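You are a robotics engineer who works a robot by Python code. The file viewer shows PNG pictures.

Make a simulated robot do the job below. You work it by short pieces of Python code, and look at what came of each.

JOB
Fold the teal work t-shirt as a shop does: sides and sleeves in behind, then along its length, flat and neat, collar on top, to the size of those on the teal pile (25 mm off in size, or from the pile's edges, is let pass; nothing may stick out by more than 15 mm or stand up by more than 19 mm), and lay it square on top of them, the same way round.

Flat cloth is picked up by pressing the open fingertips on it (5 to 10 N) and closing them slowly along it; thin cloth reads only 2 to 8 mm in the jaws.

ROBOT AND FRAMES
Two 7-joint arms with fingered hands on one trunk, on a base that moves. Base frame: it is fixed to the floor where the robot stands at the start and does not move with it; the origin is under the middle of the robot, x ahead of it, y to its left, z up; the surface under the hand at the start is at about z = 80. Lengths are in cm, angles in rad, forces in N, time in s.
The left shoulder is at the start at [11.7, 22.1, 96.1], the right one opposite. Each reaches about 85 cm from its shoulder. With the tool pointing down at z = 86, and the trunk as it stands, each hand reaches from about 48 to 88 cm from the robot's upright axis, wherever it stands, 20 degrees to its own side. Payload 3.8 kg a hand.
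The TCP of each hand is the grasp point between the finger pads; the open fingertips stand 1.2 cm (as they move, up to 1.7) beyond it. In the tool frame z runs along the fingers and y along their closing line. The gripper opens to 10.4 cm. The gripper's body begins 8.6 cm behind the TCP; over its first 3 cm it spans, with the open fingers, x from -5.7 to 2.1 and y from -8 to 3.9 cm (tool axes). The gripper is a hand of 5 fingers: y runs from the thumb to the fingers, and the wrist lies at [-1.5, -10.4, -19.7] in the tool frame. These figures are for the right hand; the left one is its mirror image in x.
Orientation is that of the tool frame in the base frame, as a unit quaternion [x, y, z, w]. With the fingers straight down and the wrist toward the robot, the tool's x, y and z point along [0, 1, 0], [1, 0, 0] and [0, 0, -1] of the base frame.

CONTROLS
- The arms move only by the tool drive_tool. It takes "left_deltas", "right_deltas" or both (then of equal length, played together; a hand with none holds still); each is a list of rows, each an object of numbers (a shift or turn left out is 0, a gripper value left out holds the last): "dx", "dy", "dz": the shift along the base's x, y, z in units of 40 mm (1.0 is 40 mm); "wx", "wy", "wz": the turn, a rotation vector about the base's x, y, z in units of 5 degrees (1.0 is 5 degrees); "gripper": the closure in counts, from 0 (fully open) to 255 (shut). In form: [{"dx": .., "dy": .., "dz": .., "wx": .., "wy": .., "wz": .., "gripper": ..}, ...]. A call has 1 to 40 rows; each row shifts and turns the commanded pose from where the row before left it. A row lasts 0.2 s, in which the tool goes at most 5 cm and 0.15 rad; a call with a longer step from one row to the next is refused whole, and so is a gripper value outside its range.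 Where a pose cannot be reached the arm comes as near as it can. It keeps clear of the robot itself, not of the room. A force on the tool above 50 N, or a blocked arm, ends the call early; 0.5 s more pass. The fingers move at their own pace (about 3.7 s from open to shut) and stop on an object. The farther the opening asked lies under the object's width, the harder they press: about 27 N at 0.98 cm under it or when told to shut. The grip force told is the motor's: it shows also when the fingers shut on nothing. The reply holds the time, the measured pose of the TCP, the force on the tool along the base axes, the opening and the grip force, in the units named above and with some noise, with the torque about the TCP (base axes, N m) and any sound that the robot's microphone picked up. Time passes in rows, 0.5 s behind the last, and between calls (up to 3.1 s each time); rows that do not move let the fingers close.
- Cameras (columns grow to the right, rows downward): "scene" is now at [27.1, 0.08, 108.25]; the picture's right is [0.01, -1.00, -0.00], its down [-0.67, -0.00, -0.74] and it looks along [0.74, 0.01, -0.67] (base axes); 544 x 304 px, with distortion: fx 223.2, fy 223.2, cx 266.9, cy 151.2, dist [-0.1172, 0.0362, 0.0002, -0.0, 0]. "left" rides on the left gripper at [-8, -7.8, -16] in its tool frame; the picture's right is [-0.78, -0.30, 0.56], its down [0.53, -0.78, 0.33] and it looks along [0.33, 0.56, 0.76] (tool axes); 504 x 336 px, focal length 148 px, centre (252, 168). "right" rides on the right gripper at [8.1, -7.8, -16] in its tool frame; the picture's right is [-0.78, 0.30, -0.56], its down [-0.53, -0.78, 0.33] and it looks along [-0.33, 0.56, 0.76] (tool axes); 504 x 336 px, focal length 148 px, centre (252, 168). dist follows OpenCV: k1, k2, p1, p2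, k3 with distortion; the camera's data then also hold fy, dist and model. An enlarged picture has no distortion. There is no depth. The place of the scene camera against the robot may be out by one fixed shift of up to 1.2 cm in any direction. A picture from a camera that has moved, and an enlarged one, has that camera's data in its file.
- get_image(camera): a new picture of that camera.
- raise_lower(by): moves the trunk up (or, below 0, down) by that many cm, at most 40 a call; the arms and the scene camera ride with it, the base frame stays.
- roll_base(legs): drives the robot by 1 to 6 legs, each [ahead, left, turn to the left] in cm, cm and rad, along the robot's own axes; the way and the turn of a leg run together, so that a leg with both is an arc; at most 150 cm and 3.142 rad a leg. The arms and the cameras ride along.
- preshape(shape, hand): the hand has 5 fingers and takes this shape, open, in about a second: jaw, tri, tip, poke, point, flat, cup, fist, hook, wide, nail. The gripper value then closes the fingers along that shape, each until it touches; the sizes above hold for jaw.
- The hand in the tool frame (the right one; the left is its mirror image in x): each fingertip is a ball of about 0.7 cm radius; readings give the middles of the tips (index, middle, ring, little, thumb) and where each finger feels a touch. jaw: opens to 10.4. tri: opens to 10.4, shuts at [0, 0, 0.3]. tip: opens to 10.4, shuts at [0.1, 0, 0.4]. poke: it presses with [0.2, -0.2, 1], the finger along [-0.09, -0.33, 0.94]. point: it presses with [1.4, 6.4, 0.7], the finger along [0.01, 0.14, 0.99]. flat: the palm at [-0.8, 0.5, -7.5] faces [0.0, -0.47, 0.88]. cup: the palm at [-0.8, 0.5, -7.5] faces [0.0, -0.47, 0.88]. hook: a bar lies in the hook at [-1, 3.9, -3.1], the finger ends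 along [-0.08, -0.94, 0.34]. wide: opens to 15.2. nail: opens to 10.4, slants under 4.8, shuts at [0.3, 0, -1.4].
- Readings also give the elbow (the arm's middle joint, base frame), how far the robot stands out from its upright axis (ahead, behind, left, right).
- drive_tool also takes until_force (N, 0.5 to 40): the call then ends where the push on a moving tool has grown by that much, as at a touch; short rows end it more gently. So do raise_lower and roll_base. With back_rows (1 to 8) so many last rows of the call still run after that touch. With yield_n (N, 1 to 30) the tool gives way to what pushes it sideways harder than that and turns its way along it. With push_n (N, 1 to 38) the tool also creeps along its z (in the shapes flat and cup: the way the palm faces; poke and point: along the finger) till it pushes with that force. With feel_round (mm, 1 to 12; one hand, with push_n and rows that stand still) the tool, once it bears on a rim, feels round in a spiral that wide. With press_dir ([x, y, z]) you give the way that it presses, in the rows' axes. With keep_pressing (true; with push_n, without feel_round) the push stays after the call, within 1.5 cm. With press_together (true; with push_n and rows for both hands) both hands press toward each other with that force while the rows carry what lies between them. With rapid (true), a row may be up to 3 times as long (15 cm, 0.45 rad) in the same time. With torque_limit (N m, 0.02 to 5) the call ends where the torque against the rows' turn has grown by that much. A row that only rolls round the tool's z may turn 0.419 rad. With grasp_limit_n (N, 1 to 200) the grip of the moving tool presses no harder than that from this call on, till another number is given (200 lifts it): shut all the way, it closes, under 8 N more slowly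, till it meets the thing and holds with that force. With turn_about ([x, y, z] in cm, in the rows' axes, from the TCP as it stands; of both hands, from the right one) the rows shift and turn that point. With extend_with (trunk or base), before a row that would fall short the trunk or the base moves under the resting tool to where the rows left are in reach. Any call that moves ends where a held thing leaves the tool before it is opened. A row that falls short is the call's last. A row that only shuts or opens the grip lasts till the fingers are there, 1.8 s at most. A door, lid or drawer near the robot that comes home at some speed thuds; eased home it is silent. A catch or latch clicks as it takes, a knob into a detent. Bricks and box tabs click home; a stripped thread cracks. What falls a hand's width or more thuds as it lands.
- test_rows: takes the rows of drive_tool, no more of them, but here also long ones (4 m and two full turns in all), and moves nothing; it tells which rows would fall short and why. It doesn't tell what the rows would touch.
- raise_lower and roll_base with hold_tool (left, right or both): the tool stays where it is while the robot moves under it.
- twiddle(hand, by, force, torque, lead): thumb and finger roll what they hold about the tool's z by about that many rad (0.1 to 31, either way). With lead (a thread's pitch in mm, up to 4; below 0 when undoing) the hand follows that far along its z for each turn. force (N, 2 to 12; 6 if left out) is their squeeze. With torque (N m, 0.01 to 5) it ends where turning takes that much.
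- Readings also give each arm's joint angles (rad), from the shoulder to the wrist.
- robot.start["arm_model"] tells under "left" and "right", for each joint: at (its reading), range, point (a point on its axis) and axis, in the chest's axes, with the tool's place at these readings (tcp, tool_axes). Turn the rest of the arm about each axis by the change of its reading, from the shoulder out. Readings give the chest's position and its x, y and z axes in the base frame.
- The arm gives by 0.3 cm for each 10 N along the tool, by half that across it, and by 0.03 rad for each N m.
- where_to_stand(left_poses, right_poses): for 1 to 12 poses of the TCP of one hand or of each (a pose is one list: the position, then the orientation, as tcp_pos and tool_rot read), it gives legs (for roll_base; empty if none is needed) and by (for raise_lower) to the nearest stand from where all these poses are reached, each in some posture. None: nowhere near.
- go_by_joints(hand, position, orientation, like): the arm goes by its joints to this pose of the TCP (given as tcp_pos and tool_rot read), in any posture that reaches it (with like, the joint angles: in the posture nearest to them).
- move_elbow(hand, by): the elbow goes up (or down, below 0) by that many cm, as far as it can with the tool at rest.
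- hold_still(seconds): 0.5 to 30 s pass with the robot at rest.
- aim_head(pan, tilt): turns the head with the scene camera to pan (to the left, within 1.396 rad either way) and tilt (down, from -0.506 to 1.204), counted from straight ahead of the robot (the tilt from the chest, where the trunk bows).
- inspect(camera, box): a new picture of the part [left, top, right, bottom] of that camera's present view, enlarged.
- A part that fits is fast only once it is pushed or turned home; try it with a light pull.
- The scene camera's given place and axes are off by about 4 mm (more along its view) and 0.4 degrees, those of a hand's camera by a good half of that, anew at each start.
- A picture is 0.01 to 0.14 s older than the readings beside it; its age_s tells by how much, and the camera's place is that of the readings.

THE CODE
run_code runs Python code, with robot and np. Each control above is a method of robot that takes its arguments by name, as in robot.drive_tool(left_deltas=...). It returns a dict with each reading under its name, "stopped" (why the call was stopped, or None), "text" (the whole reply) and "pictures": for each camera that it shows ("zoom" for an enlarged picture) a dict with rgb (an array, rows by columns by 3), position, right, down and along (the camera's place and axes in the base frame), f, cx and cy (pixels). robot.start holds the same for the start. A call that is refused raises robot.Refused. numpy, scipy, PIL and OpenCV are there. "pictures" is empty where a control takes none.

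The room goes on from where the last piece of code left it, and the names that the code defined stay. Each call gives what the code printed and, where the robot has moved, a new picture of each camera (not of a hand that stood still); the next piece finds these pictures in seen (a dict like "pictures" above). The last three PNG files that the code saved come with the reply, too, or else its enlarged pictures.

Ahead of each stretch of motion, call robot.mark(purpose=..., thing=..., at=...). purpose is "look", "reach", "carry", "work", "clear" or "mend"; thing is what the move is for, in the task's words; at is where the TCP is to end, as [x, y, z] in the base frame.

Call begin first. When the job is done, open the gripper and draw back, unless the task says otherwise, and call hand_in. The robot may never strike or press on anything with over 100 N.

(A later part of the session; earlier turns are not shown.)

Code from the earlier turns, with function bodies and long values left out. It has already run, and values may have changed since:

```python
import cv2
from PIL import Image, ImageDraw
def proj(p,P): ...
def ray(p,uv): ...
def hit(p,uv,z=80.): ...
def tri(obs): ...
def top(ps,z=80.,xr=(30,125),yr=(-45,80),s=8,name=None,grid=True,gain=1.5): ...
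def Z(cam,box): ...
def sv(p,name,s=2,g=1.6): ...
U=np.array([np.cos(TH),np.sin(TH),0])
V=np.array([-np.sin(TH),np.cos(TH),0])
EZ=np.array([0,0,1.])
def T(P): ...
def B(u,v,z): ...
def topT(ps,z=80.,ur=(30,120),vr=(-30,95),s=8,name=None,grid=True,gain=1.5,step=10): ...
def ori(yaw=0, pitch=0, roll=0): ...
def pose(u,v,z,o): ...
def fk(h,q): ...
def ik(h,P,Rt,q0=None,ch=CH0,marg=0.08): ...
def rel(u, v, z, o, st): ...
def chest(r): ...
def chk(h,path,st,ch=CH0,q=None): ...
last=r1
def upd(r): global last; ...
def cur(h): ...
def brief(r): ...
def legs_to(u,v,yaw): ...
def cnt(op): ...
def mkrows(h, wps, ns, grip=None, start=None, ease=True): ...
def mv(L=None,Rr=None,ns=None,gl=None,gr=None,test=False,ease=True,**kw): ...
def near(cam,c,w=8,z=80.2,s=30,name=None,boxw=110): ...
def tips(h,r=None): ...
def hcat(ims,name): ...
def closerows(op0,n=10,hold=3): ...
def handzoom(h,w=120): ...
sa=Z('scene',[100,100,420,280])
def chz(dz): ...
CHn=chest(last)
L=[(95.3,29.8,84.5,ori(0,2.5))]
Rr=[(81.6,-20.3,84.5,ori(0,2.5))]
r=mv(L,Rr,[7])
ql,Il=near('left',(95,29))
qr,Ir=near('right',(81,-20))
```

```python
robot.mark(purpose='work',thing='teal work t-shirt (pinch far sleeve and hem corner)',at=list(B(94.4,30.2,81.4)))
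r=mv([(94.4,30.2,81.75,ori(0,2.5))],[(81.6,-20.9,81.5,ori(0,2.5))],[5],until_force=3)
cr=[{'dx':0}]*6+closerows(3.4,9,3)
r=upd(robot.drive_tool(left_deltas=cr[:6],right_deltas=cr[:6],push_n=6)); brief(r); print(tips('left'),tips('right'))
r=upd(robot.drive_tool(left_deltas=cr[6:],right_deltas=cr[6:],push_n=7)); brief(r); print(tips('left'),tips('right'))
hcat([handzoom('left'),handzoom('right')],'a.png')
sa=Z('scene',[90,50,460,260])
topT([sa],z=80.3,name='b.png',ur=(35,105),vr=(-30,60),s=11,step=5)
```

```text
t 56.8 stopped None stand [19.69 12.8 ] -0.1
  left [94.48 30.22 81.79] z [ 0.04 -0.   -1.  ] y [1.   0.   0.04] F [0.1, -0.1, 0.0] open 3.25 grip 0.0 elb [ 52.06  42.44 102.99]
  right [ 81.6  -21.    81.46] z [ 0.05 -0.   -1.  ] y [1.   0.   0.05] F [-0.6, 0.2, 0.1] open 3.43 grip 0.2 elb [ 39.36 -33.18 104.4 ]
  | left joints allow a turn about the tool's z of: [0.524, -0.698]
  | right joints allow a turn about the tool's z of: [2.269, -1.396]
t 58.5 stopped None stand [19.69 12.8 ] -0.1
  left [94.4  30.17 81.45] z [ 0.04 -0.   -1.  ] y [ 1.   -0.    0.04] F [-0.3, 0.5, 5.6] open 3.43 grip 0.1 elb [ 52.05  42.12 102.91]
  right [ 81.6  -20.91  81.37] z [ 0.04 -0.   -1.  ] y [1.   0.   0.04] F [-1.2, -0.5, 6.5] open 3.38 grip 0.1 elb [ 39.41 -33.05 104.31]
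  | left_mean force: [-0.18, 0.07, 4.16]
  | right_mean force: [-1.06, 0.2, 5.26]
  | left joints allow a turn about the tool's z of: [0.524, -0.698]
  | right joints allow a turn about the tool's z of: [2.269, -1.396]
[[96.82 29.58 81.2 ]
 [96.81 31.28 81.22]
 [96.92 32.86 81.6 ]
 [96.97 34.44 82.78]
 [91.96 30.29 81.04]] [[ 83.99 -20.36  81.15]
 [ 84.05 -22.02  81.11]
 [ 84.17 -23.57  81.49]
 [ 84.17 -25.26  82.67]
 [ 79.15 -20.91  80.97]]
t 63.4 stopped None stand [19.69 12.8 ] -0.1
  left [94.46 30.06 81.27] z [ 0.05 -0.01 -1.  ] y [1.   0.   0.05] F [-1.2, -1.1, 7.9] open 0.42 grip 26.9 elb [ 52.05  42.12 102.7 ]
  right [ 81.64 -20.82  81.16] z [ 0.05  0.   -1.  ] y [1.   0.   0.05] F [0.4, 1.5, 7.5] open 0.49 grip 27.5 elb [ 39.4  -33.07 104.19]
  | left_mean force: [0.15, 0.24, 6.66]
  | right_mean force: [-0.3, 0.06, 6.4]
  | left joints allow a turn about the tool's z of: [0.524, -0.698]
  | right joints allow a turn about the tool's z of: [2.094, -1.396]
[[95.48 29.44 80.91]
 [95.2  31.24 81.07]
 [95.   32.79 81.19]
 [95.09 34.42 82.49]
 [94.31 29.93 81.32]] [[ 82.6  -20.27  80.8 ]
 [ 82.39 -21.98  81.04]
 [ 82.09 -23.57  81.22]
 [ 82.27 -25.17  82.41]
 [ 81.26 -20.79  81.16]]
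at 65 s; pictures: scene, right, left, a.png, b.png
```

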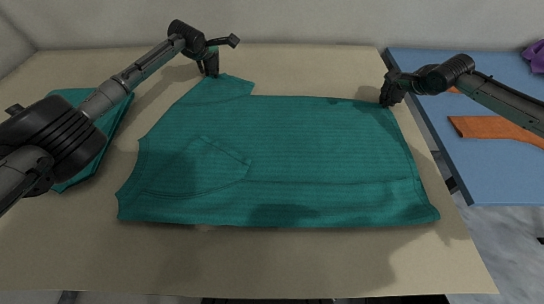

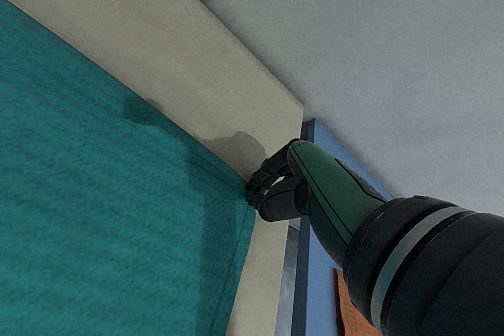

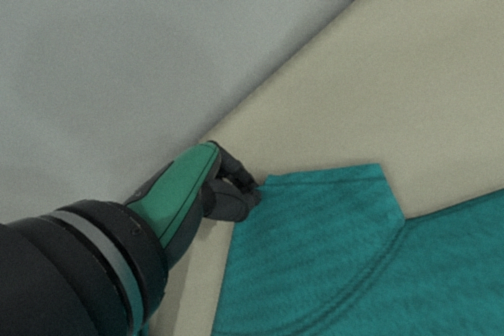

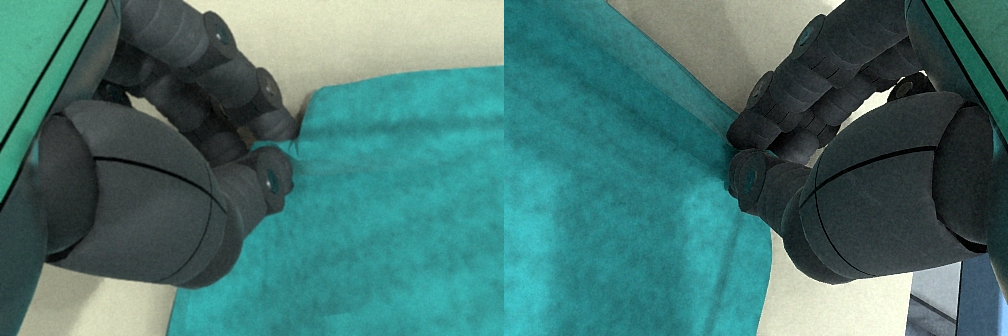

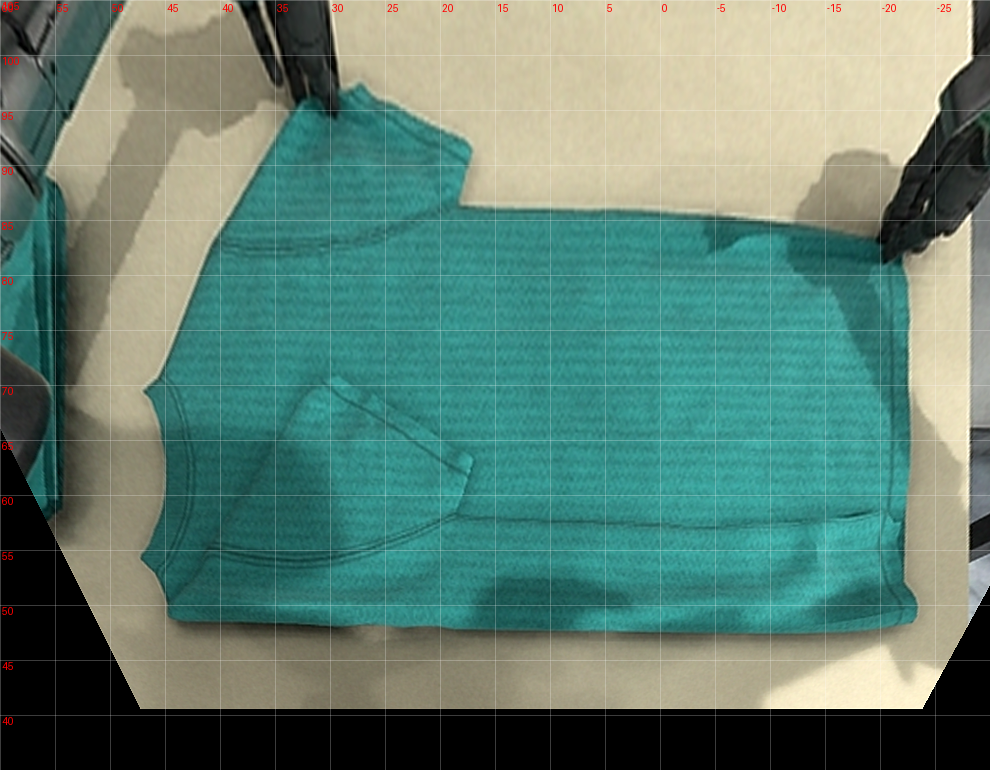

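```python
L1=[(93.2,30.1,85,ori(0,4)),(86,30.3,92.8,ori(0,10)),(76,30.4,96,ori(0,18)),(67,30.5,92.5,ori(0,28)),(60.8,30.6,85.6,ori(0,38))]
R1=[(81.1,-20.8,83.6,ori(0,4)),(78.8,-20.8,86.4,ori(0,10)),(75.8,-20.75,87.3,ori(0,18)),(73,-20.7,86.2,ori(0,28)),(71.3,-20.7,84.6,ori(0,38))]
mv(L1+[(58.8,30.6,84.5,ori(0,40)),(54,30.6,84.5,ori(0,36))],R1+[(70.2,-20.7,84.2,ori(0,40)),(65,-20.7,84.2,ori(0,36))],[4,6,6,6,7,3,4],test=True)
CHn=chest(last)
for st in [(19.7,12.8,0),(14,13,0),(10,13,0),(6,13,0)]:
    print(st,chk('left',L1[2:]+[(58.8,30.6,84.5,ori(0,40)),(54,30.6,84.5,ori(0,36))],st,CHn,last['left_joint angles']),chk('right',R1[2:]+[(65,-20.7,84.2,ori(0,36))],st,CHn,last['right_joint angles']))
```

```text
left hand would fall short: row 23, 24, 25, 26, 27, 28, 29, 30, 31, 32, 33, 34, 35, 36 (row 23: joint 4 at its end (1 is at the shoulder); short by 1.5 cm and 0.017 rad; the last pose is in reach with the trunk moved by 5.0 cm; with extend_with the robot looks for a place from which the rows are in reach)
left fingertips at the last pose, as now bent (base frame): [[60.9, 16.7, 84.3], [60.9, 18.0, 84.2], [60.6, 19.6, 84.2], [60.6, 21.2, 85.3], [59.7, 17.0, 83.9]]
right fingertips at the last pose, as now bent (base frame): [[59.1, -35.7, 83.9], [58.6, -37.0, 83.8], [57.7, -38.4, 83.8], [56.8, -39.9, 84.9], [58.0, -35.8, 83.5]]
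(19.7, 12.8, 0) ([0.0, 2.2, 3.1, 2.9, 5.7], array([ 0.16,  1.14, -1.19,  2.43, -1.06, -1.3 ,  1.76])) ([0.0, 0.0, 0.0, 0.0], array([ 0.7 ,  1.73, -1.32,  2.31, -0.74, -0.76,  2.2 ]))
(14, 13, 0) ([0.0, 0.0, 0.0, 0.0, 3.2], array([ 0.45,  1.16, -1.22,  2.43, -0.74, -1.25,  1.68])) ([0.0, 0.0, 0.0, 0.0], array([ 0.46,  1.58, -0.94,  2.16, -0.57, -0.67,  2.04]))
(10, 13, 0) ([0.0, 0.0, 0.0, 0.0, 0.7], array([ 0.54,  1.17, -1.16,  2.43, -0.55, -1.2 ,  1.61])) ([0.0, 0.0, 0.0, 0.0], array([ 0.16,  1.37, -0.49,  2.04, -0.38, -0.56,  1.73]))
(6, 13, 0) ([0.0, 0.0, 0.0, 0.0, 0.0], array([ 0.59,  1.12, -1.1 ,  2.35, -0.45, -1.14,  1.55])) ([0.0, 0.0, 0.0, 0.0], array([ 0.22,  1.13, -0.38,  1.9 , -0.12, -0.49,  1.26]))
at 65 s; pictures: scene
```

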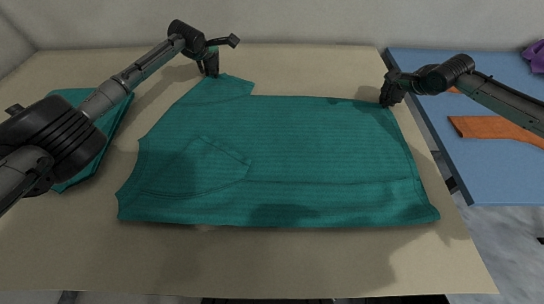

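```python
robot.mark(purpose='work',thing='teal work t-shirt (fold far side and sleeve in)',at=list(B(58.8,30.6,84.3)))
r=mv(L1[:3],R1[:3],[5,7,7])
sv(Z('scene',[90,30,460,260]),'a.png')
r=upd(robot.roll_base(legs=legs_to(7.5,13,0),hold_tool='both')); brief(r)
mv(L1[3:]+[(58.8,30.6,84.5,ori(0,40)),(54,30.6,84.5,ori(0,36))],R1[3:]+[(70.2,-20.7,84.2,ori(0,40)),(65,-20.7,84.2,ori(0,36))],[6,7,3,4],test=True)
```

```text
t 69.0 stopped None stand [19.69 12.8 ] -0.1
  left [75.97 30.55 95.44] z [ 0.3   0.01 -0.95] y [ 0.95 -0.    0.3 ] F [0.0, -0.1, -0.2] open 0.21 grip 26.9 elb [ 41.64  58.2  104.1 ]
  right [ 75.79 -20.94  86.69] z [ 0.3  -0.   -0.95] y [ 0.95 -0.    0.3 ] F [-0.5, 0.7, -0.2] open 0.16 grip 26.8 elb [ 31.18 -37.23 108.89]
  | left joints allow a turn about the tool's z of: [3.84, -1.92]
  | right joints allow a turn about the tool's z of: [2.443, -0.349]
t 72.7 stopped None stand [ 7.79 13.46] -0.4
  left [76.55 30.49 95.34] z [ 0.3   0.01 -0.95] y [ 0.95 -0.    0.3 ] F [-0.1, -0.1, -0.1] open 0.21 grip 26.7 elb [ 35.87  52.27 103.61]
  right [ 76.21 -20.97  86.68] z [ 0.3   0.   -0.95] y [ 0.95 -0.    0.3 ] F [-0.9, 0.5, -0.2] open 0.16 grip 26.7 elb [ 28.88 -32.06 104.3 ]
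every row is in reach
left fingertips at the last pose, as now bent (base frame): [[60.7, 16.5, 84.9], [60.7, 17.8, 84.8], [60.5, 19.4, 84.8], [60.4, 21.1, 85.9], [59.6, 16.9, 84.5]]
right fingertips at the last pose, as now bent (base frame): [[59.2, -35.5, 84.5], [58.7, -36.9, 84.5], [57.6, -38.3, 84.4], [56.7, -39.7, 85.5], [58.0, -35.7, 84.1]]
at 73 s; pictures: scene, right, left, a.png
```

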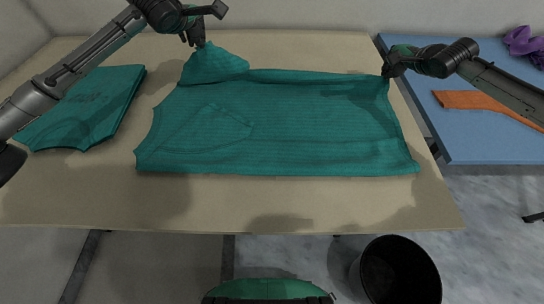

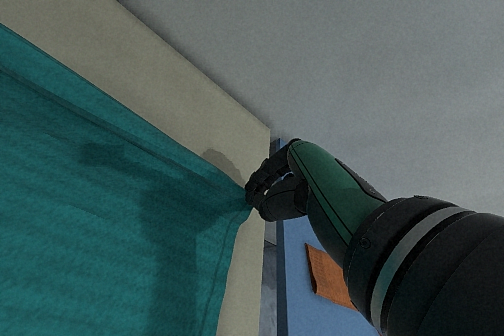

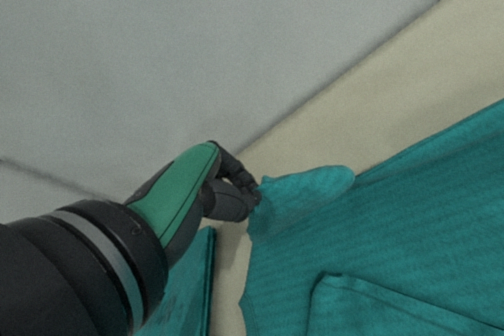

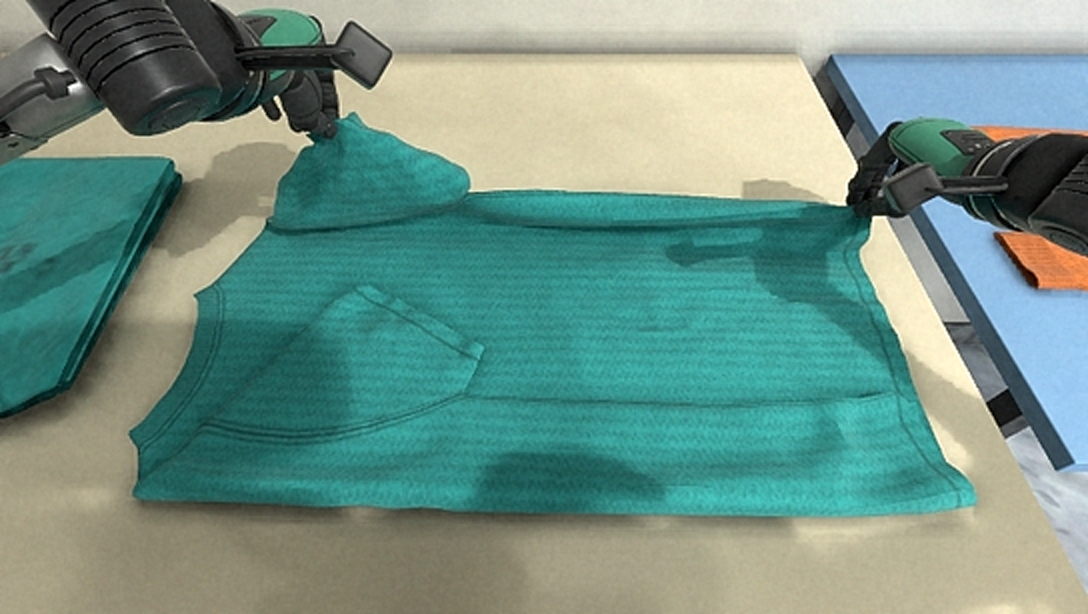

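```python
r=mv(L1[3:],R1[3:],[7,8])
sa=Z('scene',[110,50,440,200]); sv(sa,'a.png')
topT([sa],z=81,name='b.png',ur=(35,95),vr=(-30,60),s=11,step=5)
```

```text
t 76.6 stopped None stand [ 7.79 13.46] -0.4
  left [60.69 30.62 85.66] z [ 0.62 -0.   -0.79] y [0.79 0.   0.62] F [0.1, -0.3, -0.1] open 0.21 grip 27.4 elb [22.9  59.79 99.21]
  right [ 71.26 -20.66  84.69] z [ 0.61 -0.   -0.79] y [0.79 0.   0.61] F [-1.3, 1.0, 0.2] open 0.16 grip 27.2 elb [ 21.06 -34.26 100.81]
  | left joints allow a turn about the tool's z of: [1.047, -2.094]
  | right joints allow a turn about the tool's z of: [4.014, -5.236]
at 78 s; pictures: scene, right, left, a.png, b.png
```

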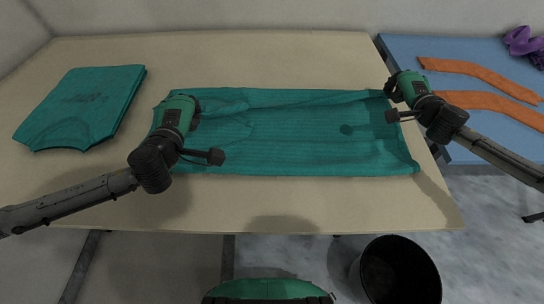

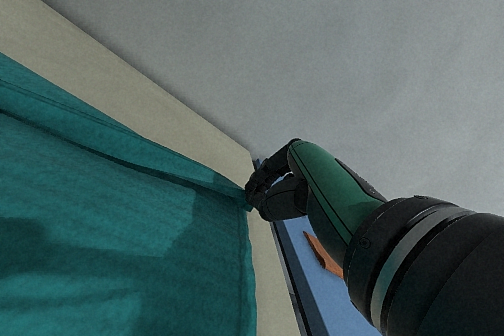

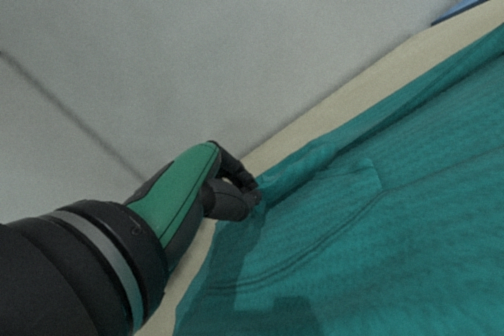

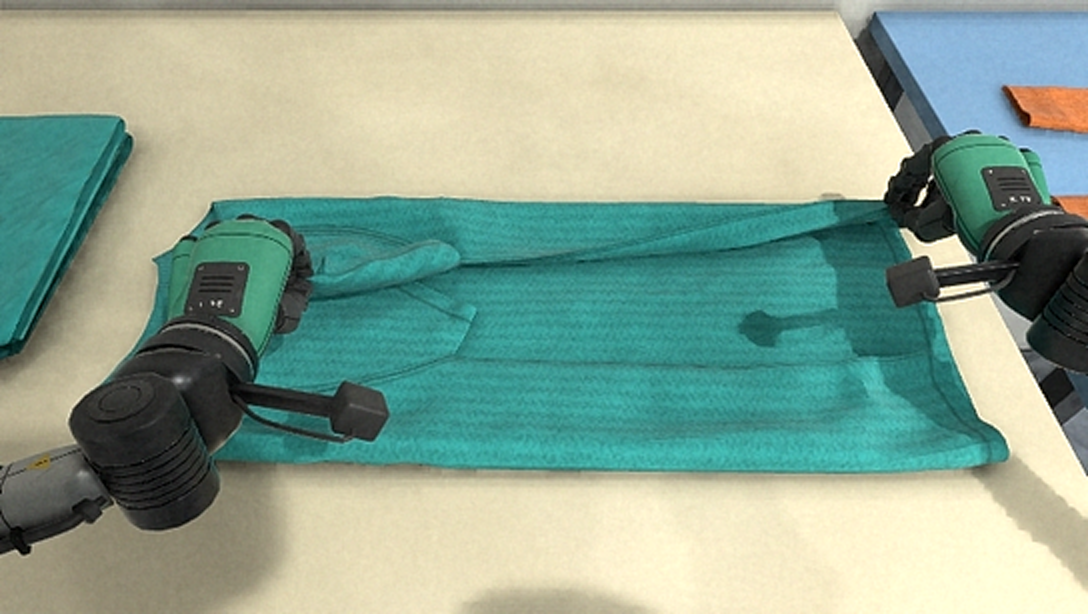

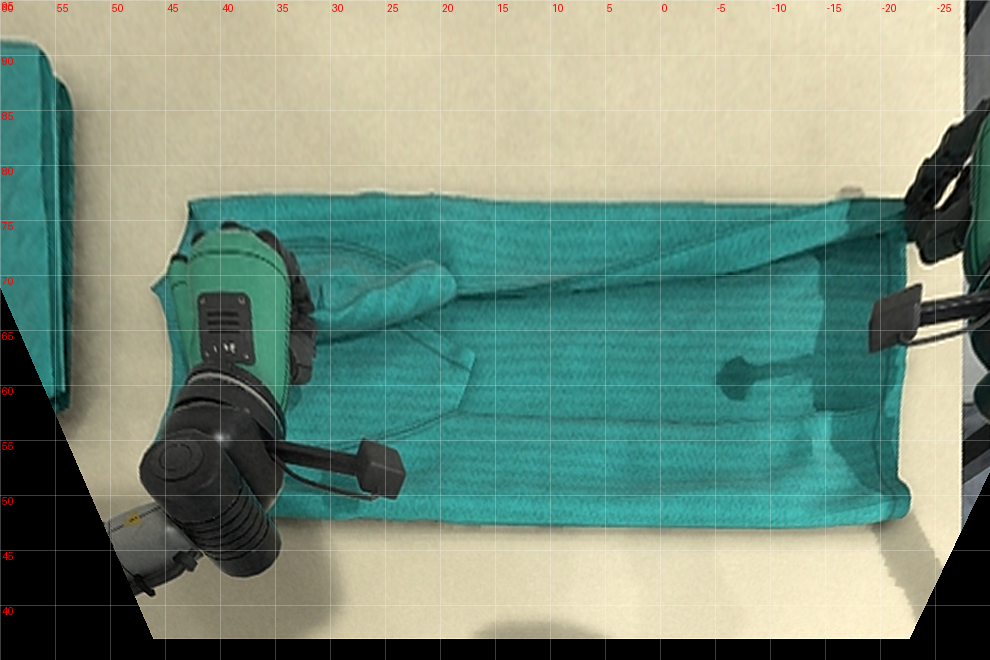

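```python
g=robot.get_image(camera='scene'); print(g['text'][:900])
qa=Z('left',[235,110,415,230]); qb=Z('scene',[180,80,280,140]); qc=Z('right',[130,130,290,240])
sv(qa,'a.png'); sv(qb,'b.png'); sv(qc,'c.png',g=2)
```

```text
taken
at 78 s; pictures: a.png, b.png, c.png
```

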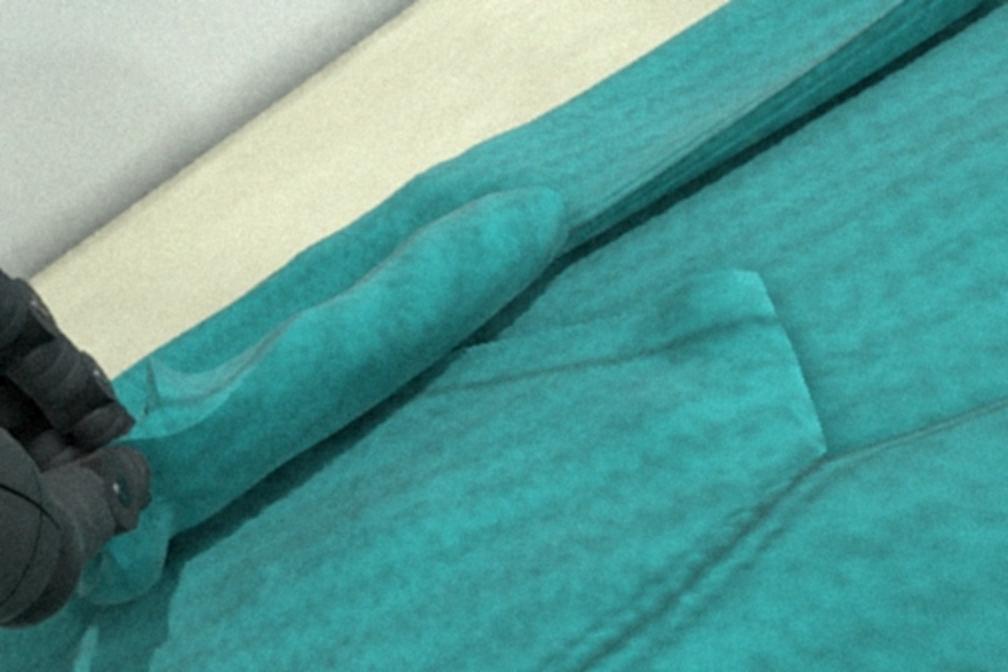

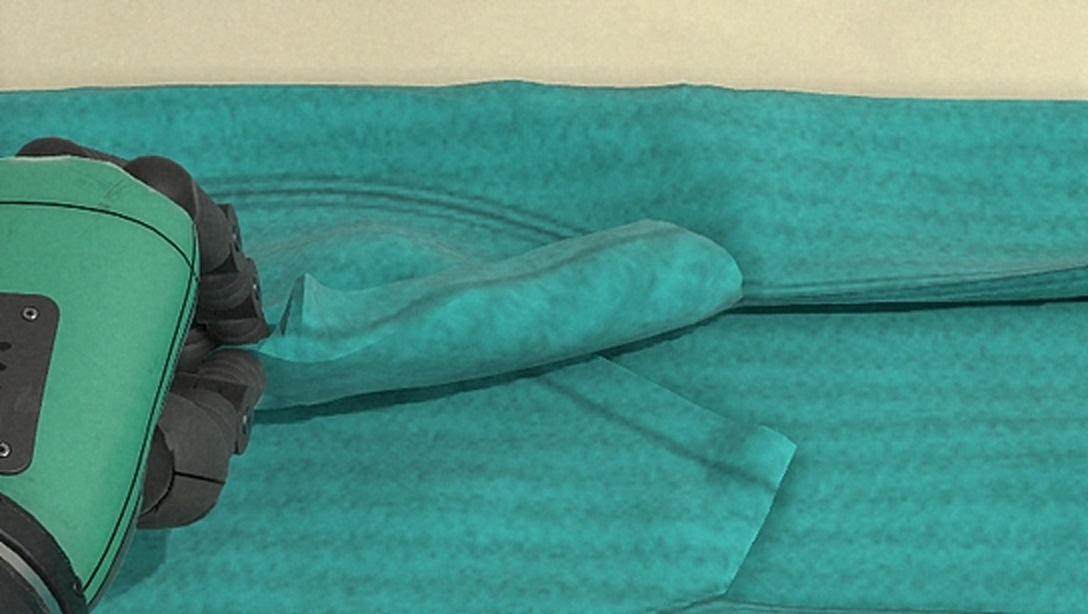

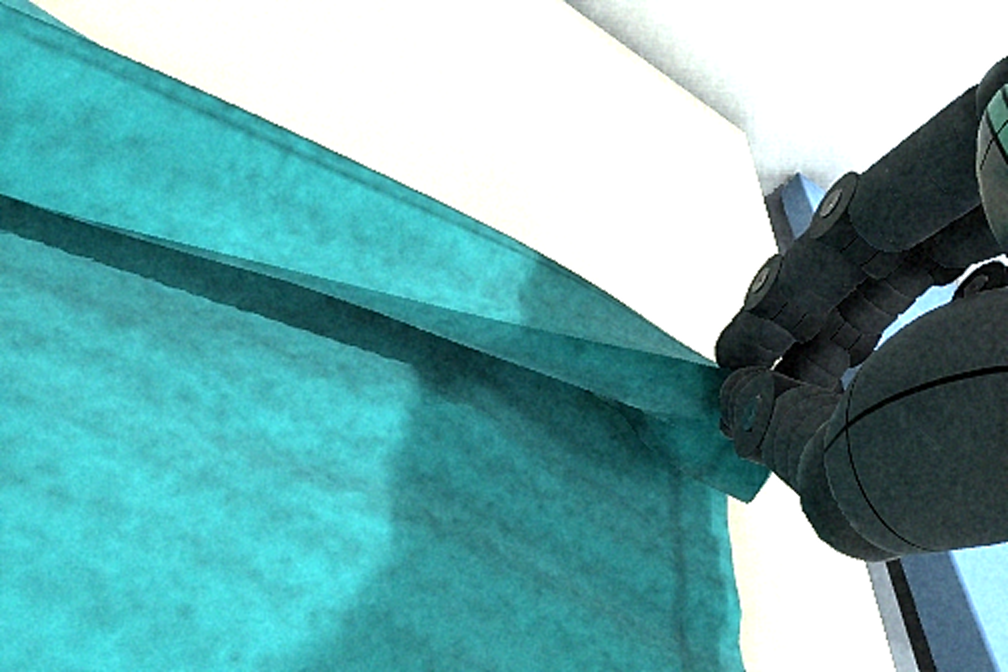

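```python
r=mv([(58.2,30.6,84.8,ori(0,42))],[(69.2,-20.7,84.1,ori(0,42))],[5])
sa=Z('scene',[110,50,440,200]); topT([sa],z=81,name='c.png',ur=(35,95),vr=(-30,60),s=11,step=5)
robot.mark(purpose='clear',thing='teal work t-shirt (far side)',at=list(B(52,30.4,83.5)))
L=[(58.0,30.6,84.8,ori(0,42)),(55.5,30.5,83.9,ori(0,20)),(52,30.4,83.4,ori(0,0))]
Rr=[(69.0,-20.7,84.1,ori(0,42)),(66.3,-20.7,83.0,ori(0,18)),(62,-20.7,82.5,ori(0,-4))]
mv(L,Rr,[6,5,6],test=True)
r=mv(L,Rr,[6,5,6],gl=cnt(3),gr=cnt(3))
sa=Z('scene',[110,50,440,200]); sv(sa,'a.png')
topT([sa],z=81,name='b.png',ur=(35,95),vr=(-30,60),s=11,step=5)
```

```text
t 79.3 stopped None stand [ 7.79 13.46] -0.4
  left [58.2  30.62 84.76] z [ 0.67  0.01 -0.74] y [ 0.74 -0.01  0.67] F [0.2, -0.2, -0.2] open 0.21 grip 26.6 elb [21.66 60.31 99.17]
  right [ 69.23 -20.73  84.08] z [ 0.67 -0.   -0.74] y [ 0.74 -0.    0.67] F [-1.3, 0.9, 0.3] open 0.16 grip 27.3 elb [ 18.58 -34.14  99.5 ]
  | left joints allow a turn about the tool's z of: [1.047, -2.269]
  | right joints allow a turn about the tool's z of: [4.887, -5.061]
every row is in reach
left fingertips at the last pose, as now bent (base frame): [[58.9, 16.7, 83.1], [58.8, 18.1, 83.2], [58.7, 19.6, 83.5], [59.2, 21.2, 84.7], [57.7, 17.0, 83.5]]
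right fingertips at the last pose, as now bent (base frame): [[56.3, -34.7, 82.0], [55.7, -36.1, 82.1], [54.8, -37.5, 82.5], [54.7, -39.1, 83.7], [55.0, -34.9, 82.5]]
t 83.8 stopped None stand [ 7.79 13.46] -0.4
  left [52.03 30.39 83.4 ] z [ 0.01 -0.   -1.  ] y [1.   0.   0.01] F [-0.1, -0.1, -0.1] open 2.96 grip 0.1 elb [ 24.75  60.26 101.62]
  right [ 61.95 -20.69  82.42] z [-0.06  0.01 -1.  ] y [ 1.    0.   -0.06] F [-0.1, 0.2, -0.2] open 3.12 grip 0.0 elb [ 22.75 -35.61 105.89]
  | left joints allow a turn about the tool's z of: [4.014, -1.745]
  | right joints allow a turn about the tool's z of: [2.793, -2.269]
at 84 s; pictures: scene, right, left, c.png, a.png, b.png
```

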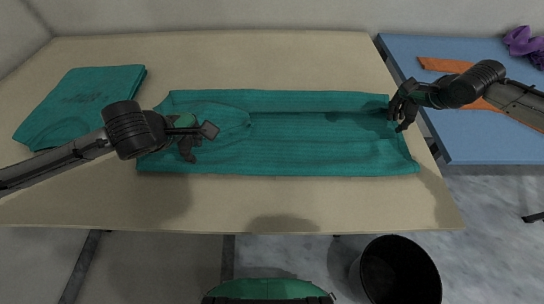

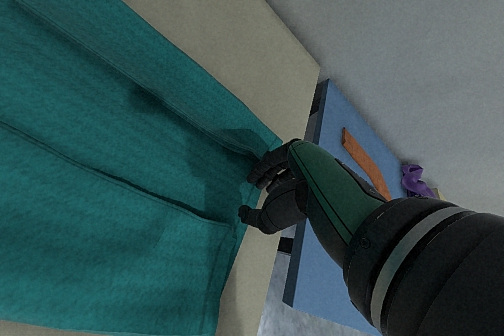

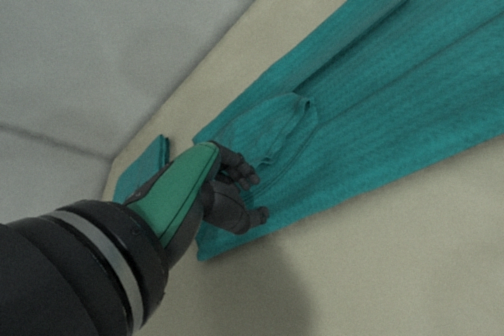

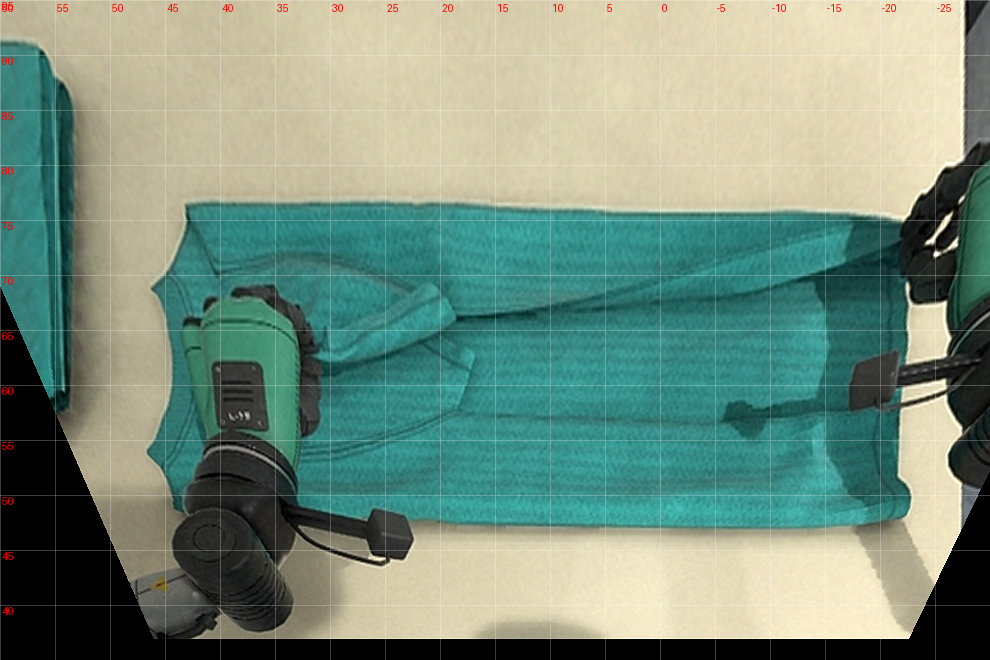

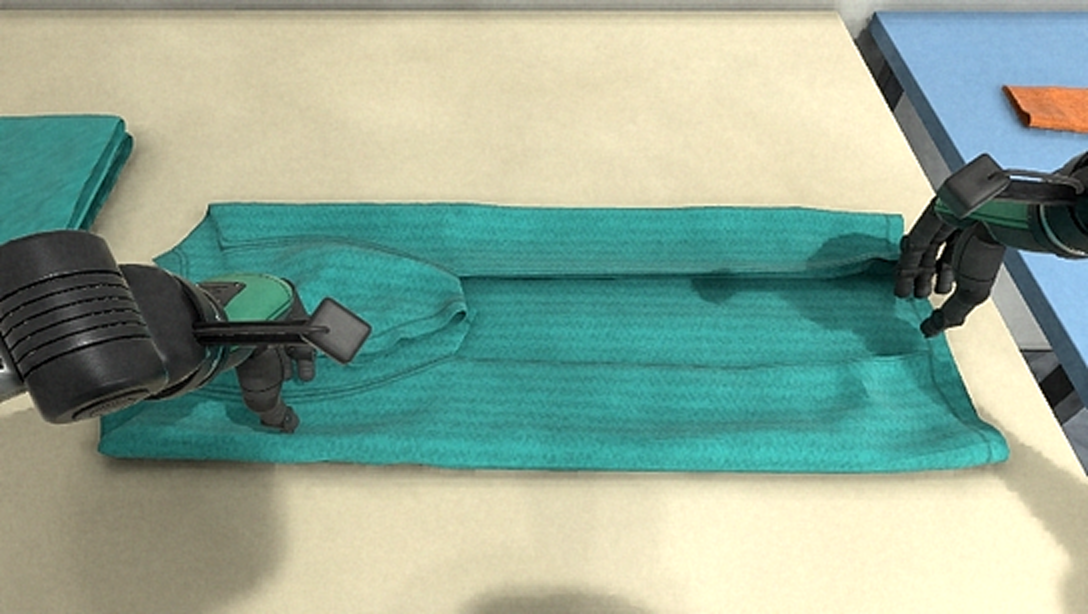

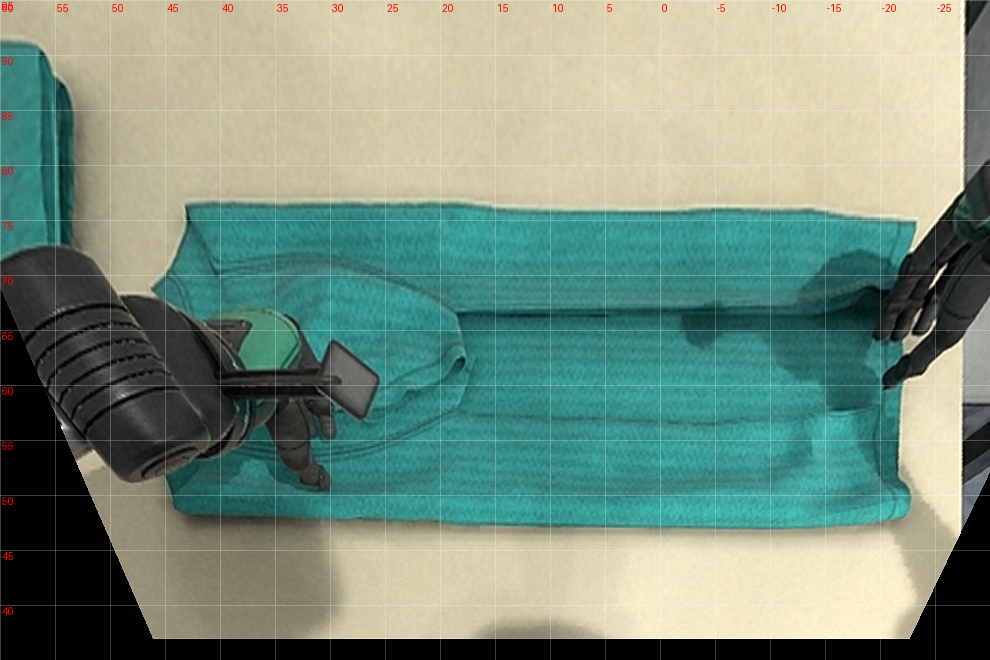

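```python
qa=Z('left',[190,70,380,200]); qb=Z('scene',[180,85,280,165]); qc=Z('right',[150,100,330,260]); qd=Z('scene',[340,85,430,185])
hcat([qa,qb],'a.png'); sv(qc,'b.png',g=2); sv(qd,'c.png',g=2)
```

```text
at 84 s; pictures: a.png, b.png, c.png
```

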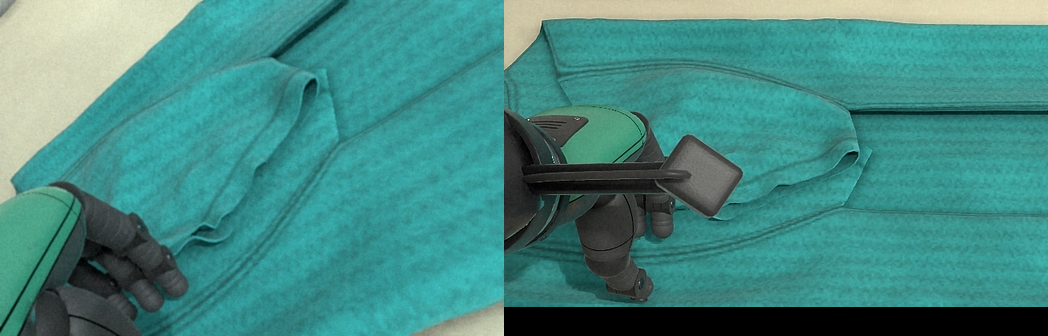

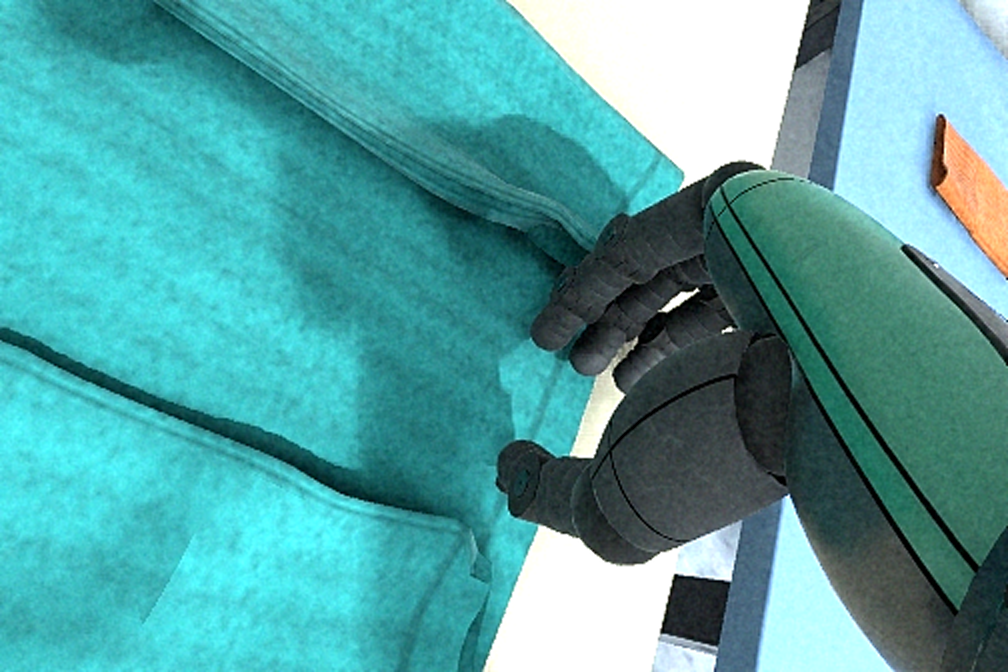

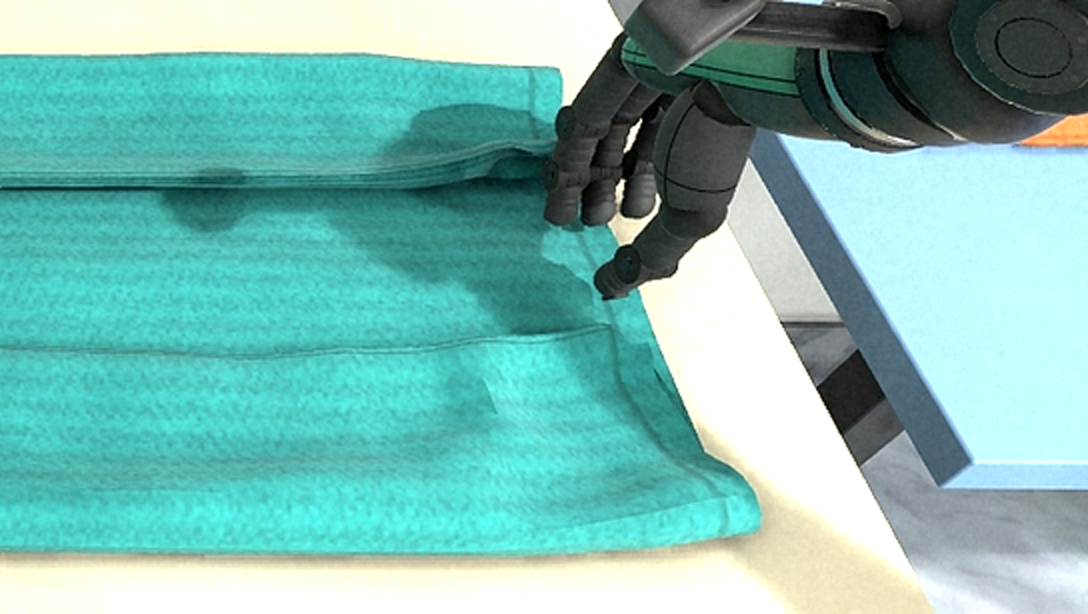

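```python
A_sc=[Z('scene',b) for b in ([125,80,235,185],[215,80,325,185],[315,80,425,185])]
CHn=chest(last)
def chk2(h,path,st,ch,q):
    out=[];qs=[]
    for (u,v,z,o) in path:
        P,Rt=rel(u,v,z,o,st); q,e=ik(h,P,Rt,q,ch); q,e=ik(h,P,Rt,q,ch); out.append(round(float(e),1)); qs.append(q)
    return out,np.array(qs)
def oy(yaw,pitch=0,roll=0): return ori(yaw,pitch,roll)
PL=[(52,10,92,oy(-45)),(50.3,-20.3,86,oy(-90)),(50.3,-20.3,81.5,oy(-90)),(50.3,-13,94,oy(-90,5)),(50.3,0,103,oy(-90,10))]
PR=[(68,-20,90,oy(45)),(72.6,-20.6,86,oy(90)),(72.6,-20.6,81.5,oy(90)),(72.6,-13,94,oy(90,-5)),(72.6,0,103,oy(90,-10))]
for st in [(19,12,0),(16,11,0),(19,12,-8),(19,12,8)]:
    a,qa_=chk2('left',PL,st,CHn,last['left_joint angles']); b,qb_=chk2('right',PR,st,CHn,last['right_joint angles'])
    print(st,a,np.round(qa_[2],2),b,np.round(qb_[2],2))
    for dv in (16,22):
        st2=(st[0],st[1]+dv,st[2])
        PL2=[(50.3,dv,103,oy(-90,10)),(50.3,30,99,oy(-90,20)),(50.3,39.5,85,oy(-90,35)),(50.3,46,84,oy(-90,0))]
        PR2=[(72.6,dv,103,oy(90,-10)),(72.6,30,99,oy(90,-20)),(72.6,39.5,85,oy(90,-35)),(72.6,46,84,oy(90,-10))]
        print('   ',dv,chk2('left',PL2,st2,CHn,qa_[-1])[0],chk2('right',PR2,st2,CHn,qb_[-1])[0])
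```

```text
(19, 12, 0) [0.7, 0.0, 0.0, 0.0, 0.0] [ 1.14 -0.31 -1.41  1.29  0.98 -1.07 -0.08] [0.0, 0.0, 0.0, 0.0, 0.0] [ 1.08  0.94 -0.88  1.18  1.82 -1.49 -1.49]
    16 [0.0, 0.0, 0.0, 0.0] [0.0, 0.0, 0.3, 0.0]
    22 [0.0, 0.0, 0.0, 0.0] [0.0, 0.0, 0.0, 0.0]
(16, 11, 0) [0.0, 0.0, 0.0, 0.0, 0.0] [ 1.13 -0.29 -1.35  1.24  1.   -1.08 -0.18] [0.0, 0.0, 0.0, 0.0, 0.0] [ 1.14  0.8  -0.84  1.01  1.73 -1.54 -1.52]
    16 [0.0, 0.0, 0.0, 0.0] [0.0, 0.0, 2.5, 1.0]
    22 [0.0, 0.0, 0.0, 0.0] [0.0, 0.0, 0.0, 0.0]
(19, 12, -8) [3.2, 0.0, 0.0, 0.0, 0.0] [ 1.06 -0.17 -1.3   1.43  0.85 -1.15 -0.02] [0.0, 0.0, 0.0, 0.0, 0.0] [ 1.18  0.66 -0.87  0.99  1.67 -1.58 -1.53]
    16 [0.0, 2.3, 0.0, 0.3] [0.0, 0.0, 3.8, 2.1]
    22 [0.0, 1.2, 0.0, 1.0] [0.0, 0.0, 0.3, 0.0]
(19, 12, 8) [0.0, 3.0, 3.0, 0.0, 0.0] [ 1.25 -0.32 -1.57  1.35  1.13 -0.92 -0.07] [0.0, 0.0, 0.0, 0.0, 0.0] [ 1.12  1.25 -1.12  1.32  2.08 -1.32 -1.53]
    16 [0.0, 0.0, 0.0, 0.0] [0.0, 0.0, 0.0, 0.0]
    22 [0.0, 0.0, 0.0, 0.0] [0.0, 0.0, 0.0, 0.0]
at 84 s; pictures: 169_zoom.png, 170_zoom.png, 171_zoom.png
```

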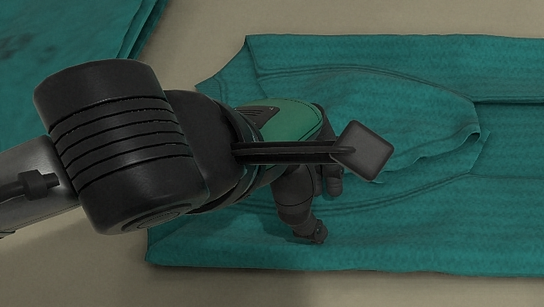

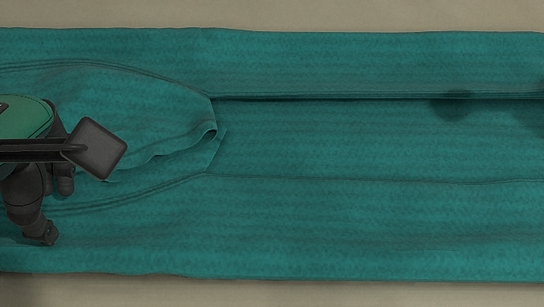

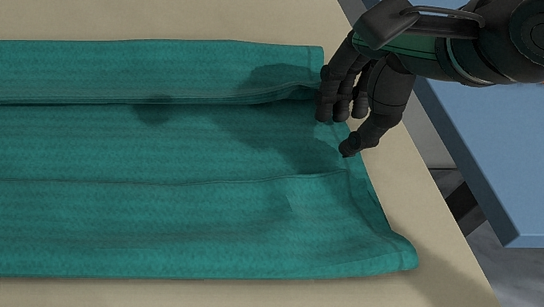

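```python
robot.mark(purpose='reach',thing='teal work t-shirt (hem corners)',at=list(B(50.3,-20.3,85)))
L=[(51,29,88,oy(-8)),(46,8,93,oy(-45))]; Rr=[(62,-20.7,87,oy(10)),(63.5,-20,90,oy(55))]
mv(L,Rr,[3,8],test=True)
r=mv(L,Rr,[3,8],gl=cnt(4),gr=cnt(4))
A_sc2=[Z('scene',b) for b in ([125,80,235,185],)]
r=upd(robot.roll_base(legs=legs_to(15.8,12,0))); brief(r)
mv([(50.3,-20.3,86,oy(-90,2.5)),(50.3,-20.3,81.5,oy(-90,2.5))],[(72.6,-20.6,86,oy(90,2.5)),(72.6,-20.6,81.5,oy(90,2.5))],[10,3],test=True)
```

```text
every row is in reach
left fingertips at the last pose, as now bent (base frame): [[47.2, -5.4, 92.6], [48.6, -4.5, 92.6], [50.0, -3.7, 93.0], [51.4, -3.1, 94.2], [45.3, -1.2, 92.8]]
right fingertips at the last pose, as now bent (base frame): [[58.1, -32.7, 89.7], [59.3, -33.9, 89.7], [60.4, -35.1, 90.1], [61.5, -36.1, 91.3], [55.2, -36.1, 89.9]]
t 86.4 stopped None stand [ 7.79 13.46] -0.4
  left [45.98  7.94 93.05] z [-0.    0.01 -1.  ] y [ 0.71 -0.71 -0.01] F [0.0, -0.1, -0.2] open 3.82 grip 0.0 elb [ 37.66  46.63 100.4 ]
  right [ 63.51 -20.04  90.02] z [ 0. -0. -1.] y [ 0.57  0.82 -0.  ] F [-0.5, 0.3, -0.3] open 4.06 grip 0.0 elb [ 26.29 -34.12 106.2 ]
  | left joints allow a turn about the tool's z of: [3.665, -2.094]
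  | right joints allow a turn about the tool's z of: [3.665, -2.094]
t 87.9 stopped None stand [16.25 11.87] 0.3
  left [54.07  6.97 93.08] z [-0.    0.01 -1.  ] y [ 0.71 -0.7  -0.01] F [-0.1, 0.0, -0.1] open 3.82 grip 0.0 elb [ 45.46  45.57 100.4 ]
  right [ 71.84 -20.89  90.14] z [ 0. -0. -1.] y [ 0.57  0.82 -0.  ] F [-0.6, 0.2, -0.2] open 4.06 grip 0.0 elb [ 34.86 -35.41 106.21]
every row is in reach
left fingertips at the last pose, as now bent (base frame): [[42.9, -34.3, 81.2], [44.5, -34.7, 81.2], [46.2, -35.1, 81.6], [47.5, -35.6, 82.8], [44.8, -29.1, 81.1]]
right fingertips at the last pose, as now bent (base frame): [[65.7, -34.6, 81.2], [67.4, -35.0, 81.2], [68.9, -35.4, 81.6], [70.4, -35.5, 82.8], [65.0, -40.1, 81.1]]
at 88 s; pictures: scene, right, left, 174_zoom.png
```

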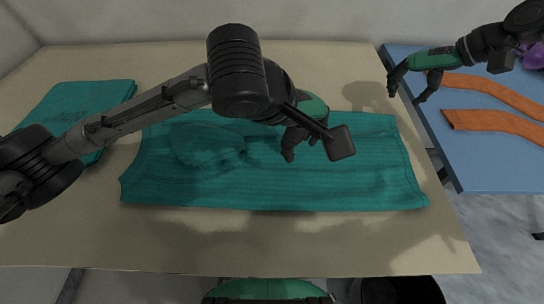

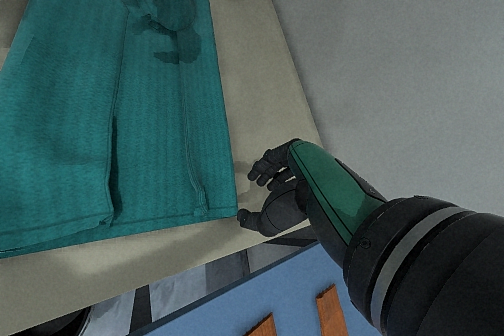

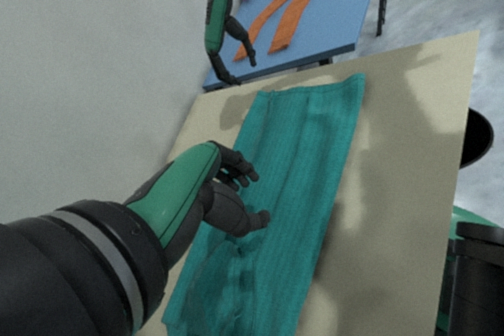

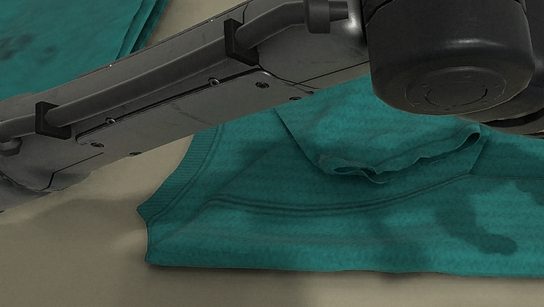

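```python
from scipy import ndimage as ndi
def warp(ps,z,ur,vr,s):
    H=int((ur[1]-ur[0])*s); W=int((vr[1]-vr[0])*s); rr,cc=np.mgrid[0:H,0:W]
    P=(ur[1]-rr/s)[...,None]*U+(vr[1]-cc/s)[...,None]*V+z*EZ
    out=np.full((H,W),np.nan,np.float32)
    for p in ps:
        if 'hp' not in p:
            g=np.log(p['rgb'].astype(np.float32)[...,1:].mean(-1)+5); p['hp']=cv2.GaussianBlur(g,(0,0),0.8)
        uv=np.nan_to_num(proj(p,P),nan=-10).astype(np.float32); h,w=p['hp'].shape
        ok=(uv[...,0]>=1)&(uv[...,0]<=w-2)&(uv[...,1]>=1)&(uv[...,1]<=h-2)
        im=cv2.remap(p['hp'],uv[...,0],uv[...,1],cv2.INTER_LINEAR)
        m=ok.astype(np.float32); im=im-cv2.GaussianBlur(im*m,(0,0),0.6*s)/(cv2.GaussianBlur(m,(0,0),0.6*s)+1e-6)
        out[ok]=im[ok]
    return out
def stereo(A,Bp,ur,vr,zs=np.arange(79,85.01,0.1),s=8,win=0.9,name=None,lo=79.5,hi=83.5,thr=0.35):
    C=[]
    for z in zs:
        a=warp(A,z,ur,vr,s); b=warp(Bp,z,ur,vr,s); ok=~(np.isnan(a)|np.isnan(b))
        a=np.clip(np.where(ok,a,0),-.06,.06).astype(np.float32); b=np.clip(np.where(ok,b,0),-.06,.06).astype(np.float32)
        G=lambda x: cv2.GaussianBlur(x,(0,0),win*s)
        C.append(np.where(ok,G(a*b)/np.sqrt(G(a*a)*G(b*b)+1e-12),0))
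    C=np.array(C); Hh=zs[C.argmax(0)]; cf=C.max(0)
    im=cv2.applyColorMap(np.clip((Hh-lo)/(hi-lo)*255,0,255).astype(np.uint8),cv2.COLORMAP_TURBO)[...,::-1].copy(); im[cf<thr]=128
    I=Image.fromarray(im); d=ImageDraw.Draw(I)
    for u in range(int(ur[0])+2,int(ur[1]),4):
        for v in range(int(vr[0])+2,int(vr[1]),5):
            i,j=int((ur[1]-u)*s),int((vr[1]-v)*s)
            if cf[i,j]>thr: d.text((j-10,i-5),'%.1f'%Hh[i,j],fill=(0,0,0))
    if name: I.save(name)
    return Hh,cf,I
B_sc=[Z('scene',b) for b in ([110,105,230,215],[215,105,335,215],[320,105,440,215])]
B_r=[Z('right',b) for b in ([0,130,180,260],[80,130,260,250],[0,20,180,140],[80,20,260,140],[80,0,230,70])]
Hh,cf,I=stereo(B_sc,B_r,(44,80),(-27,50),s=12,name='a.png')
Hh,cf,I=stereo(B_sc,A_sc+A_sc2,(44,80),(-27,50),s=12,name='b.png')
topT(B_r,z=80.8,ur=(44,80),vr=(-27,50),s=12,step=5,name='c.png')
```

```text
at 88 s; pictures: a.png, b.png, c.png
```

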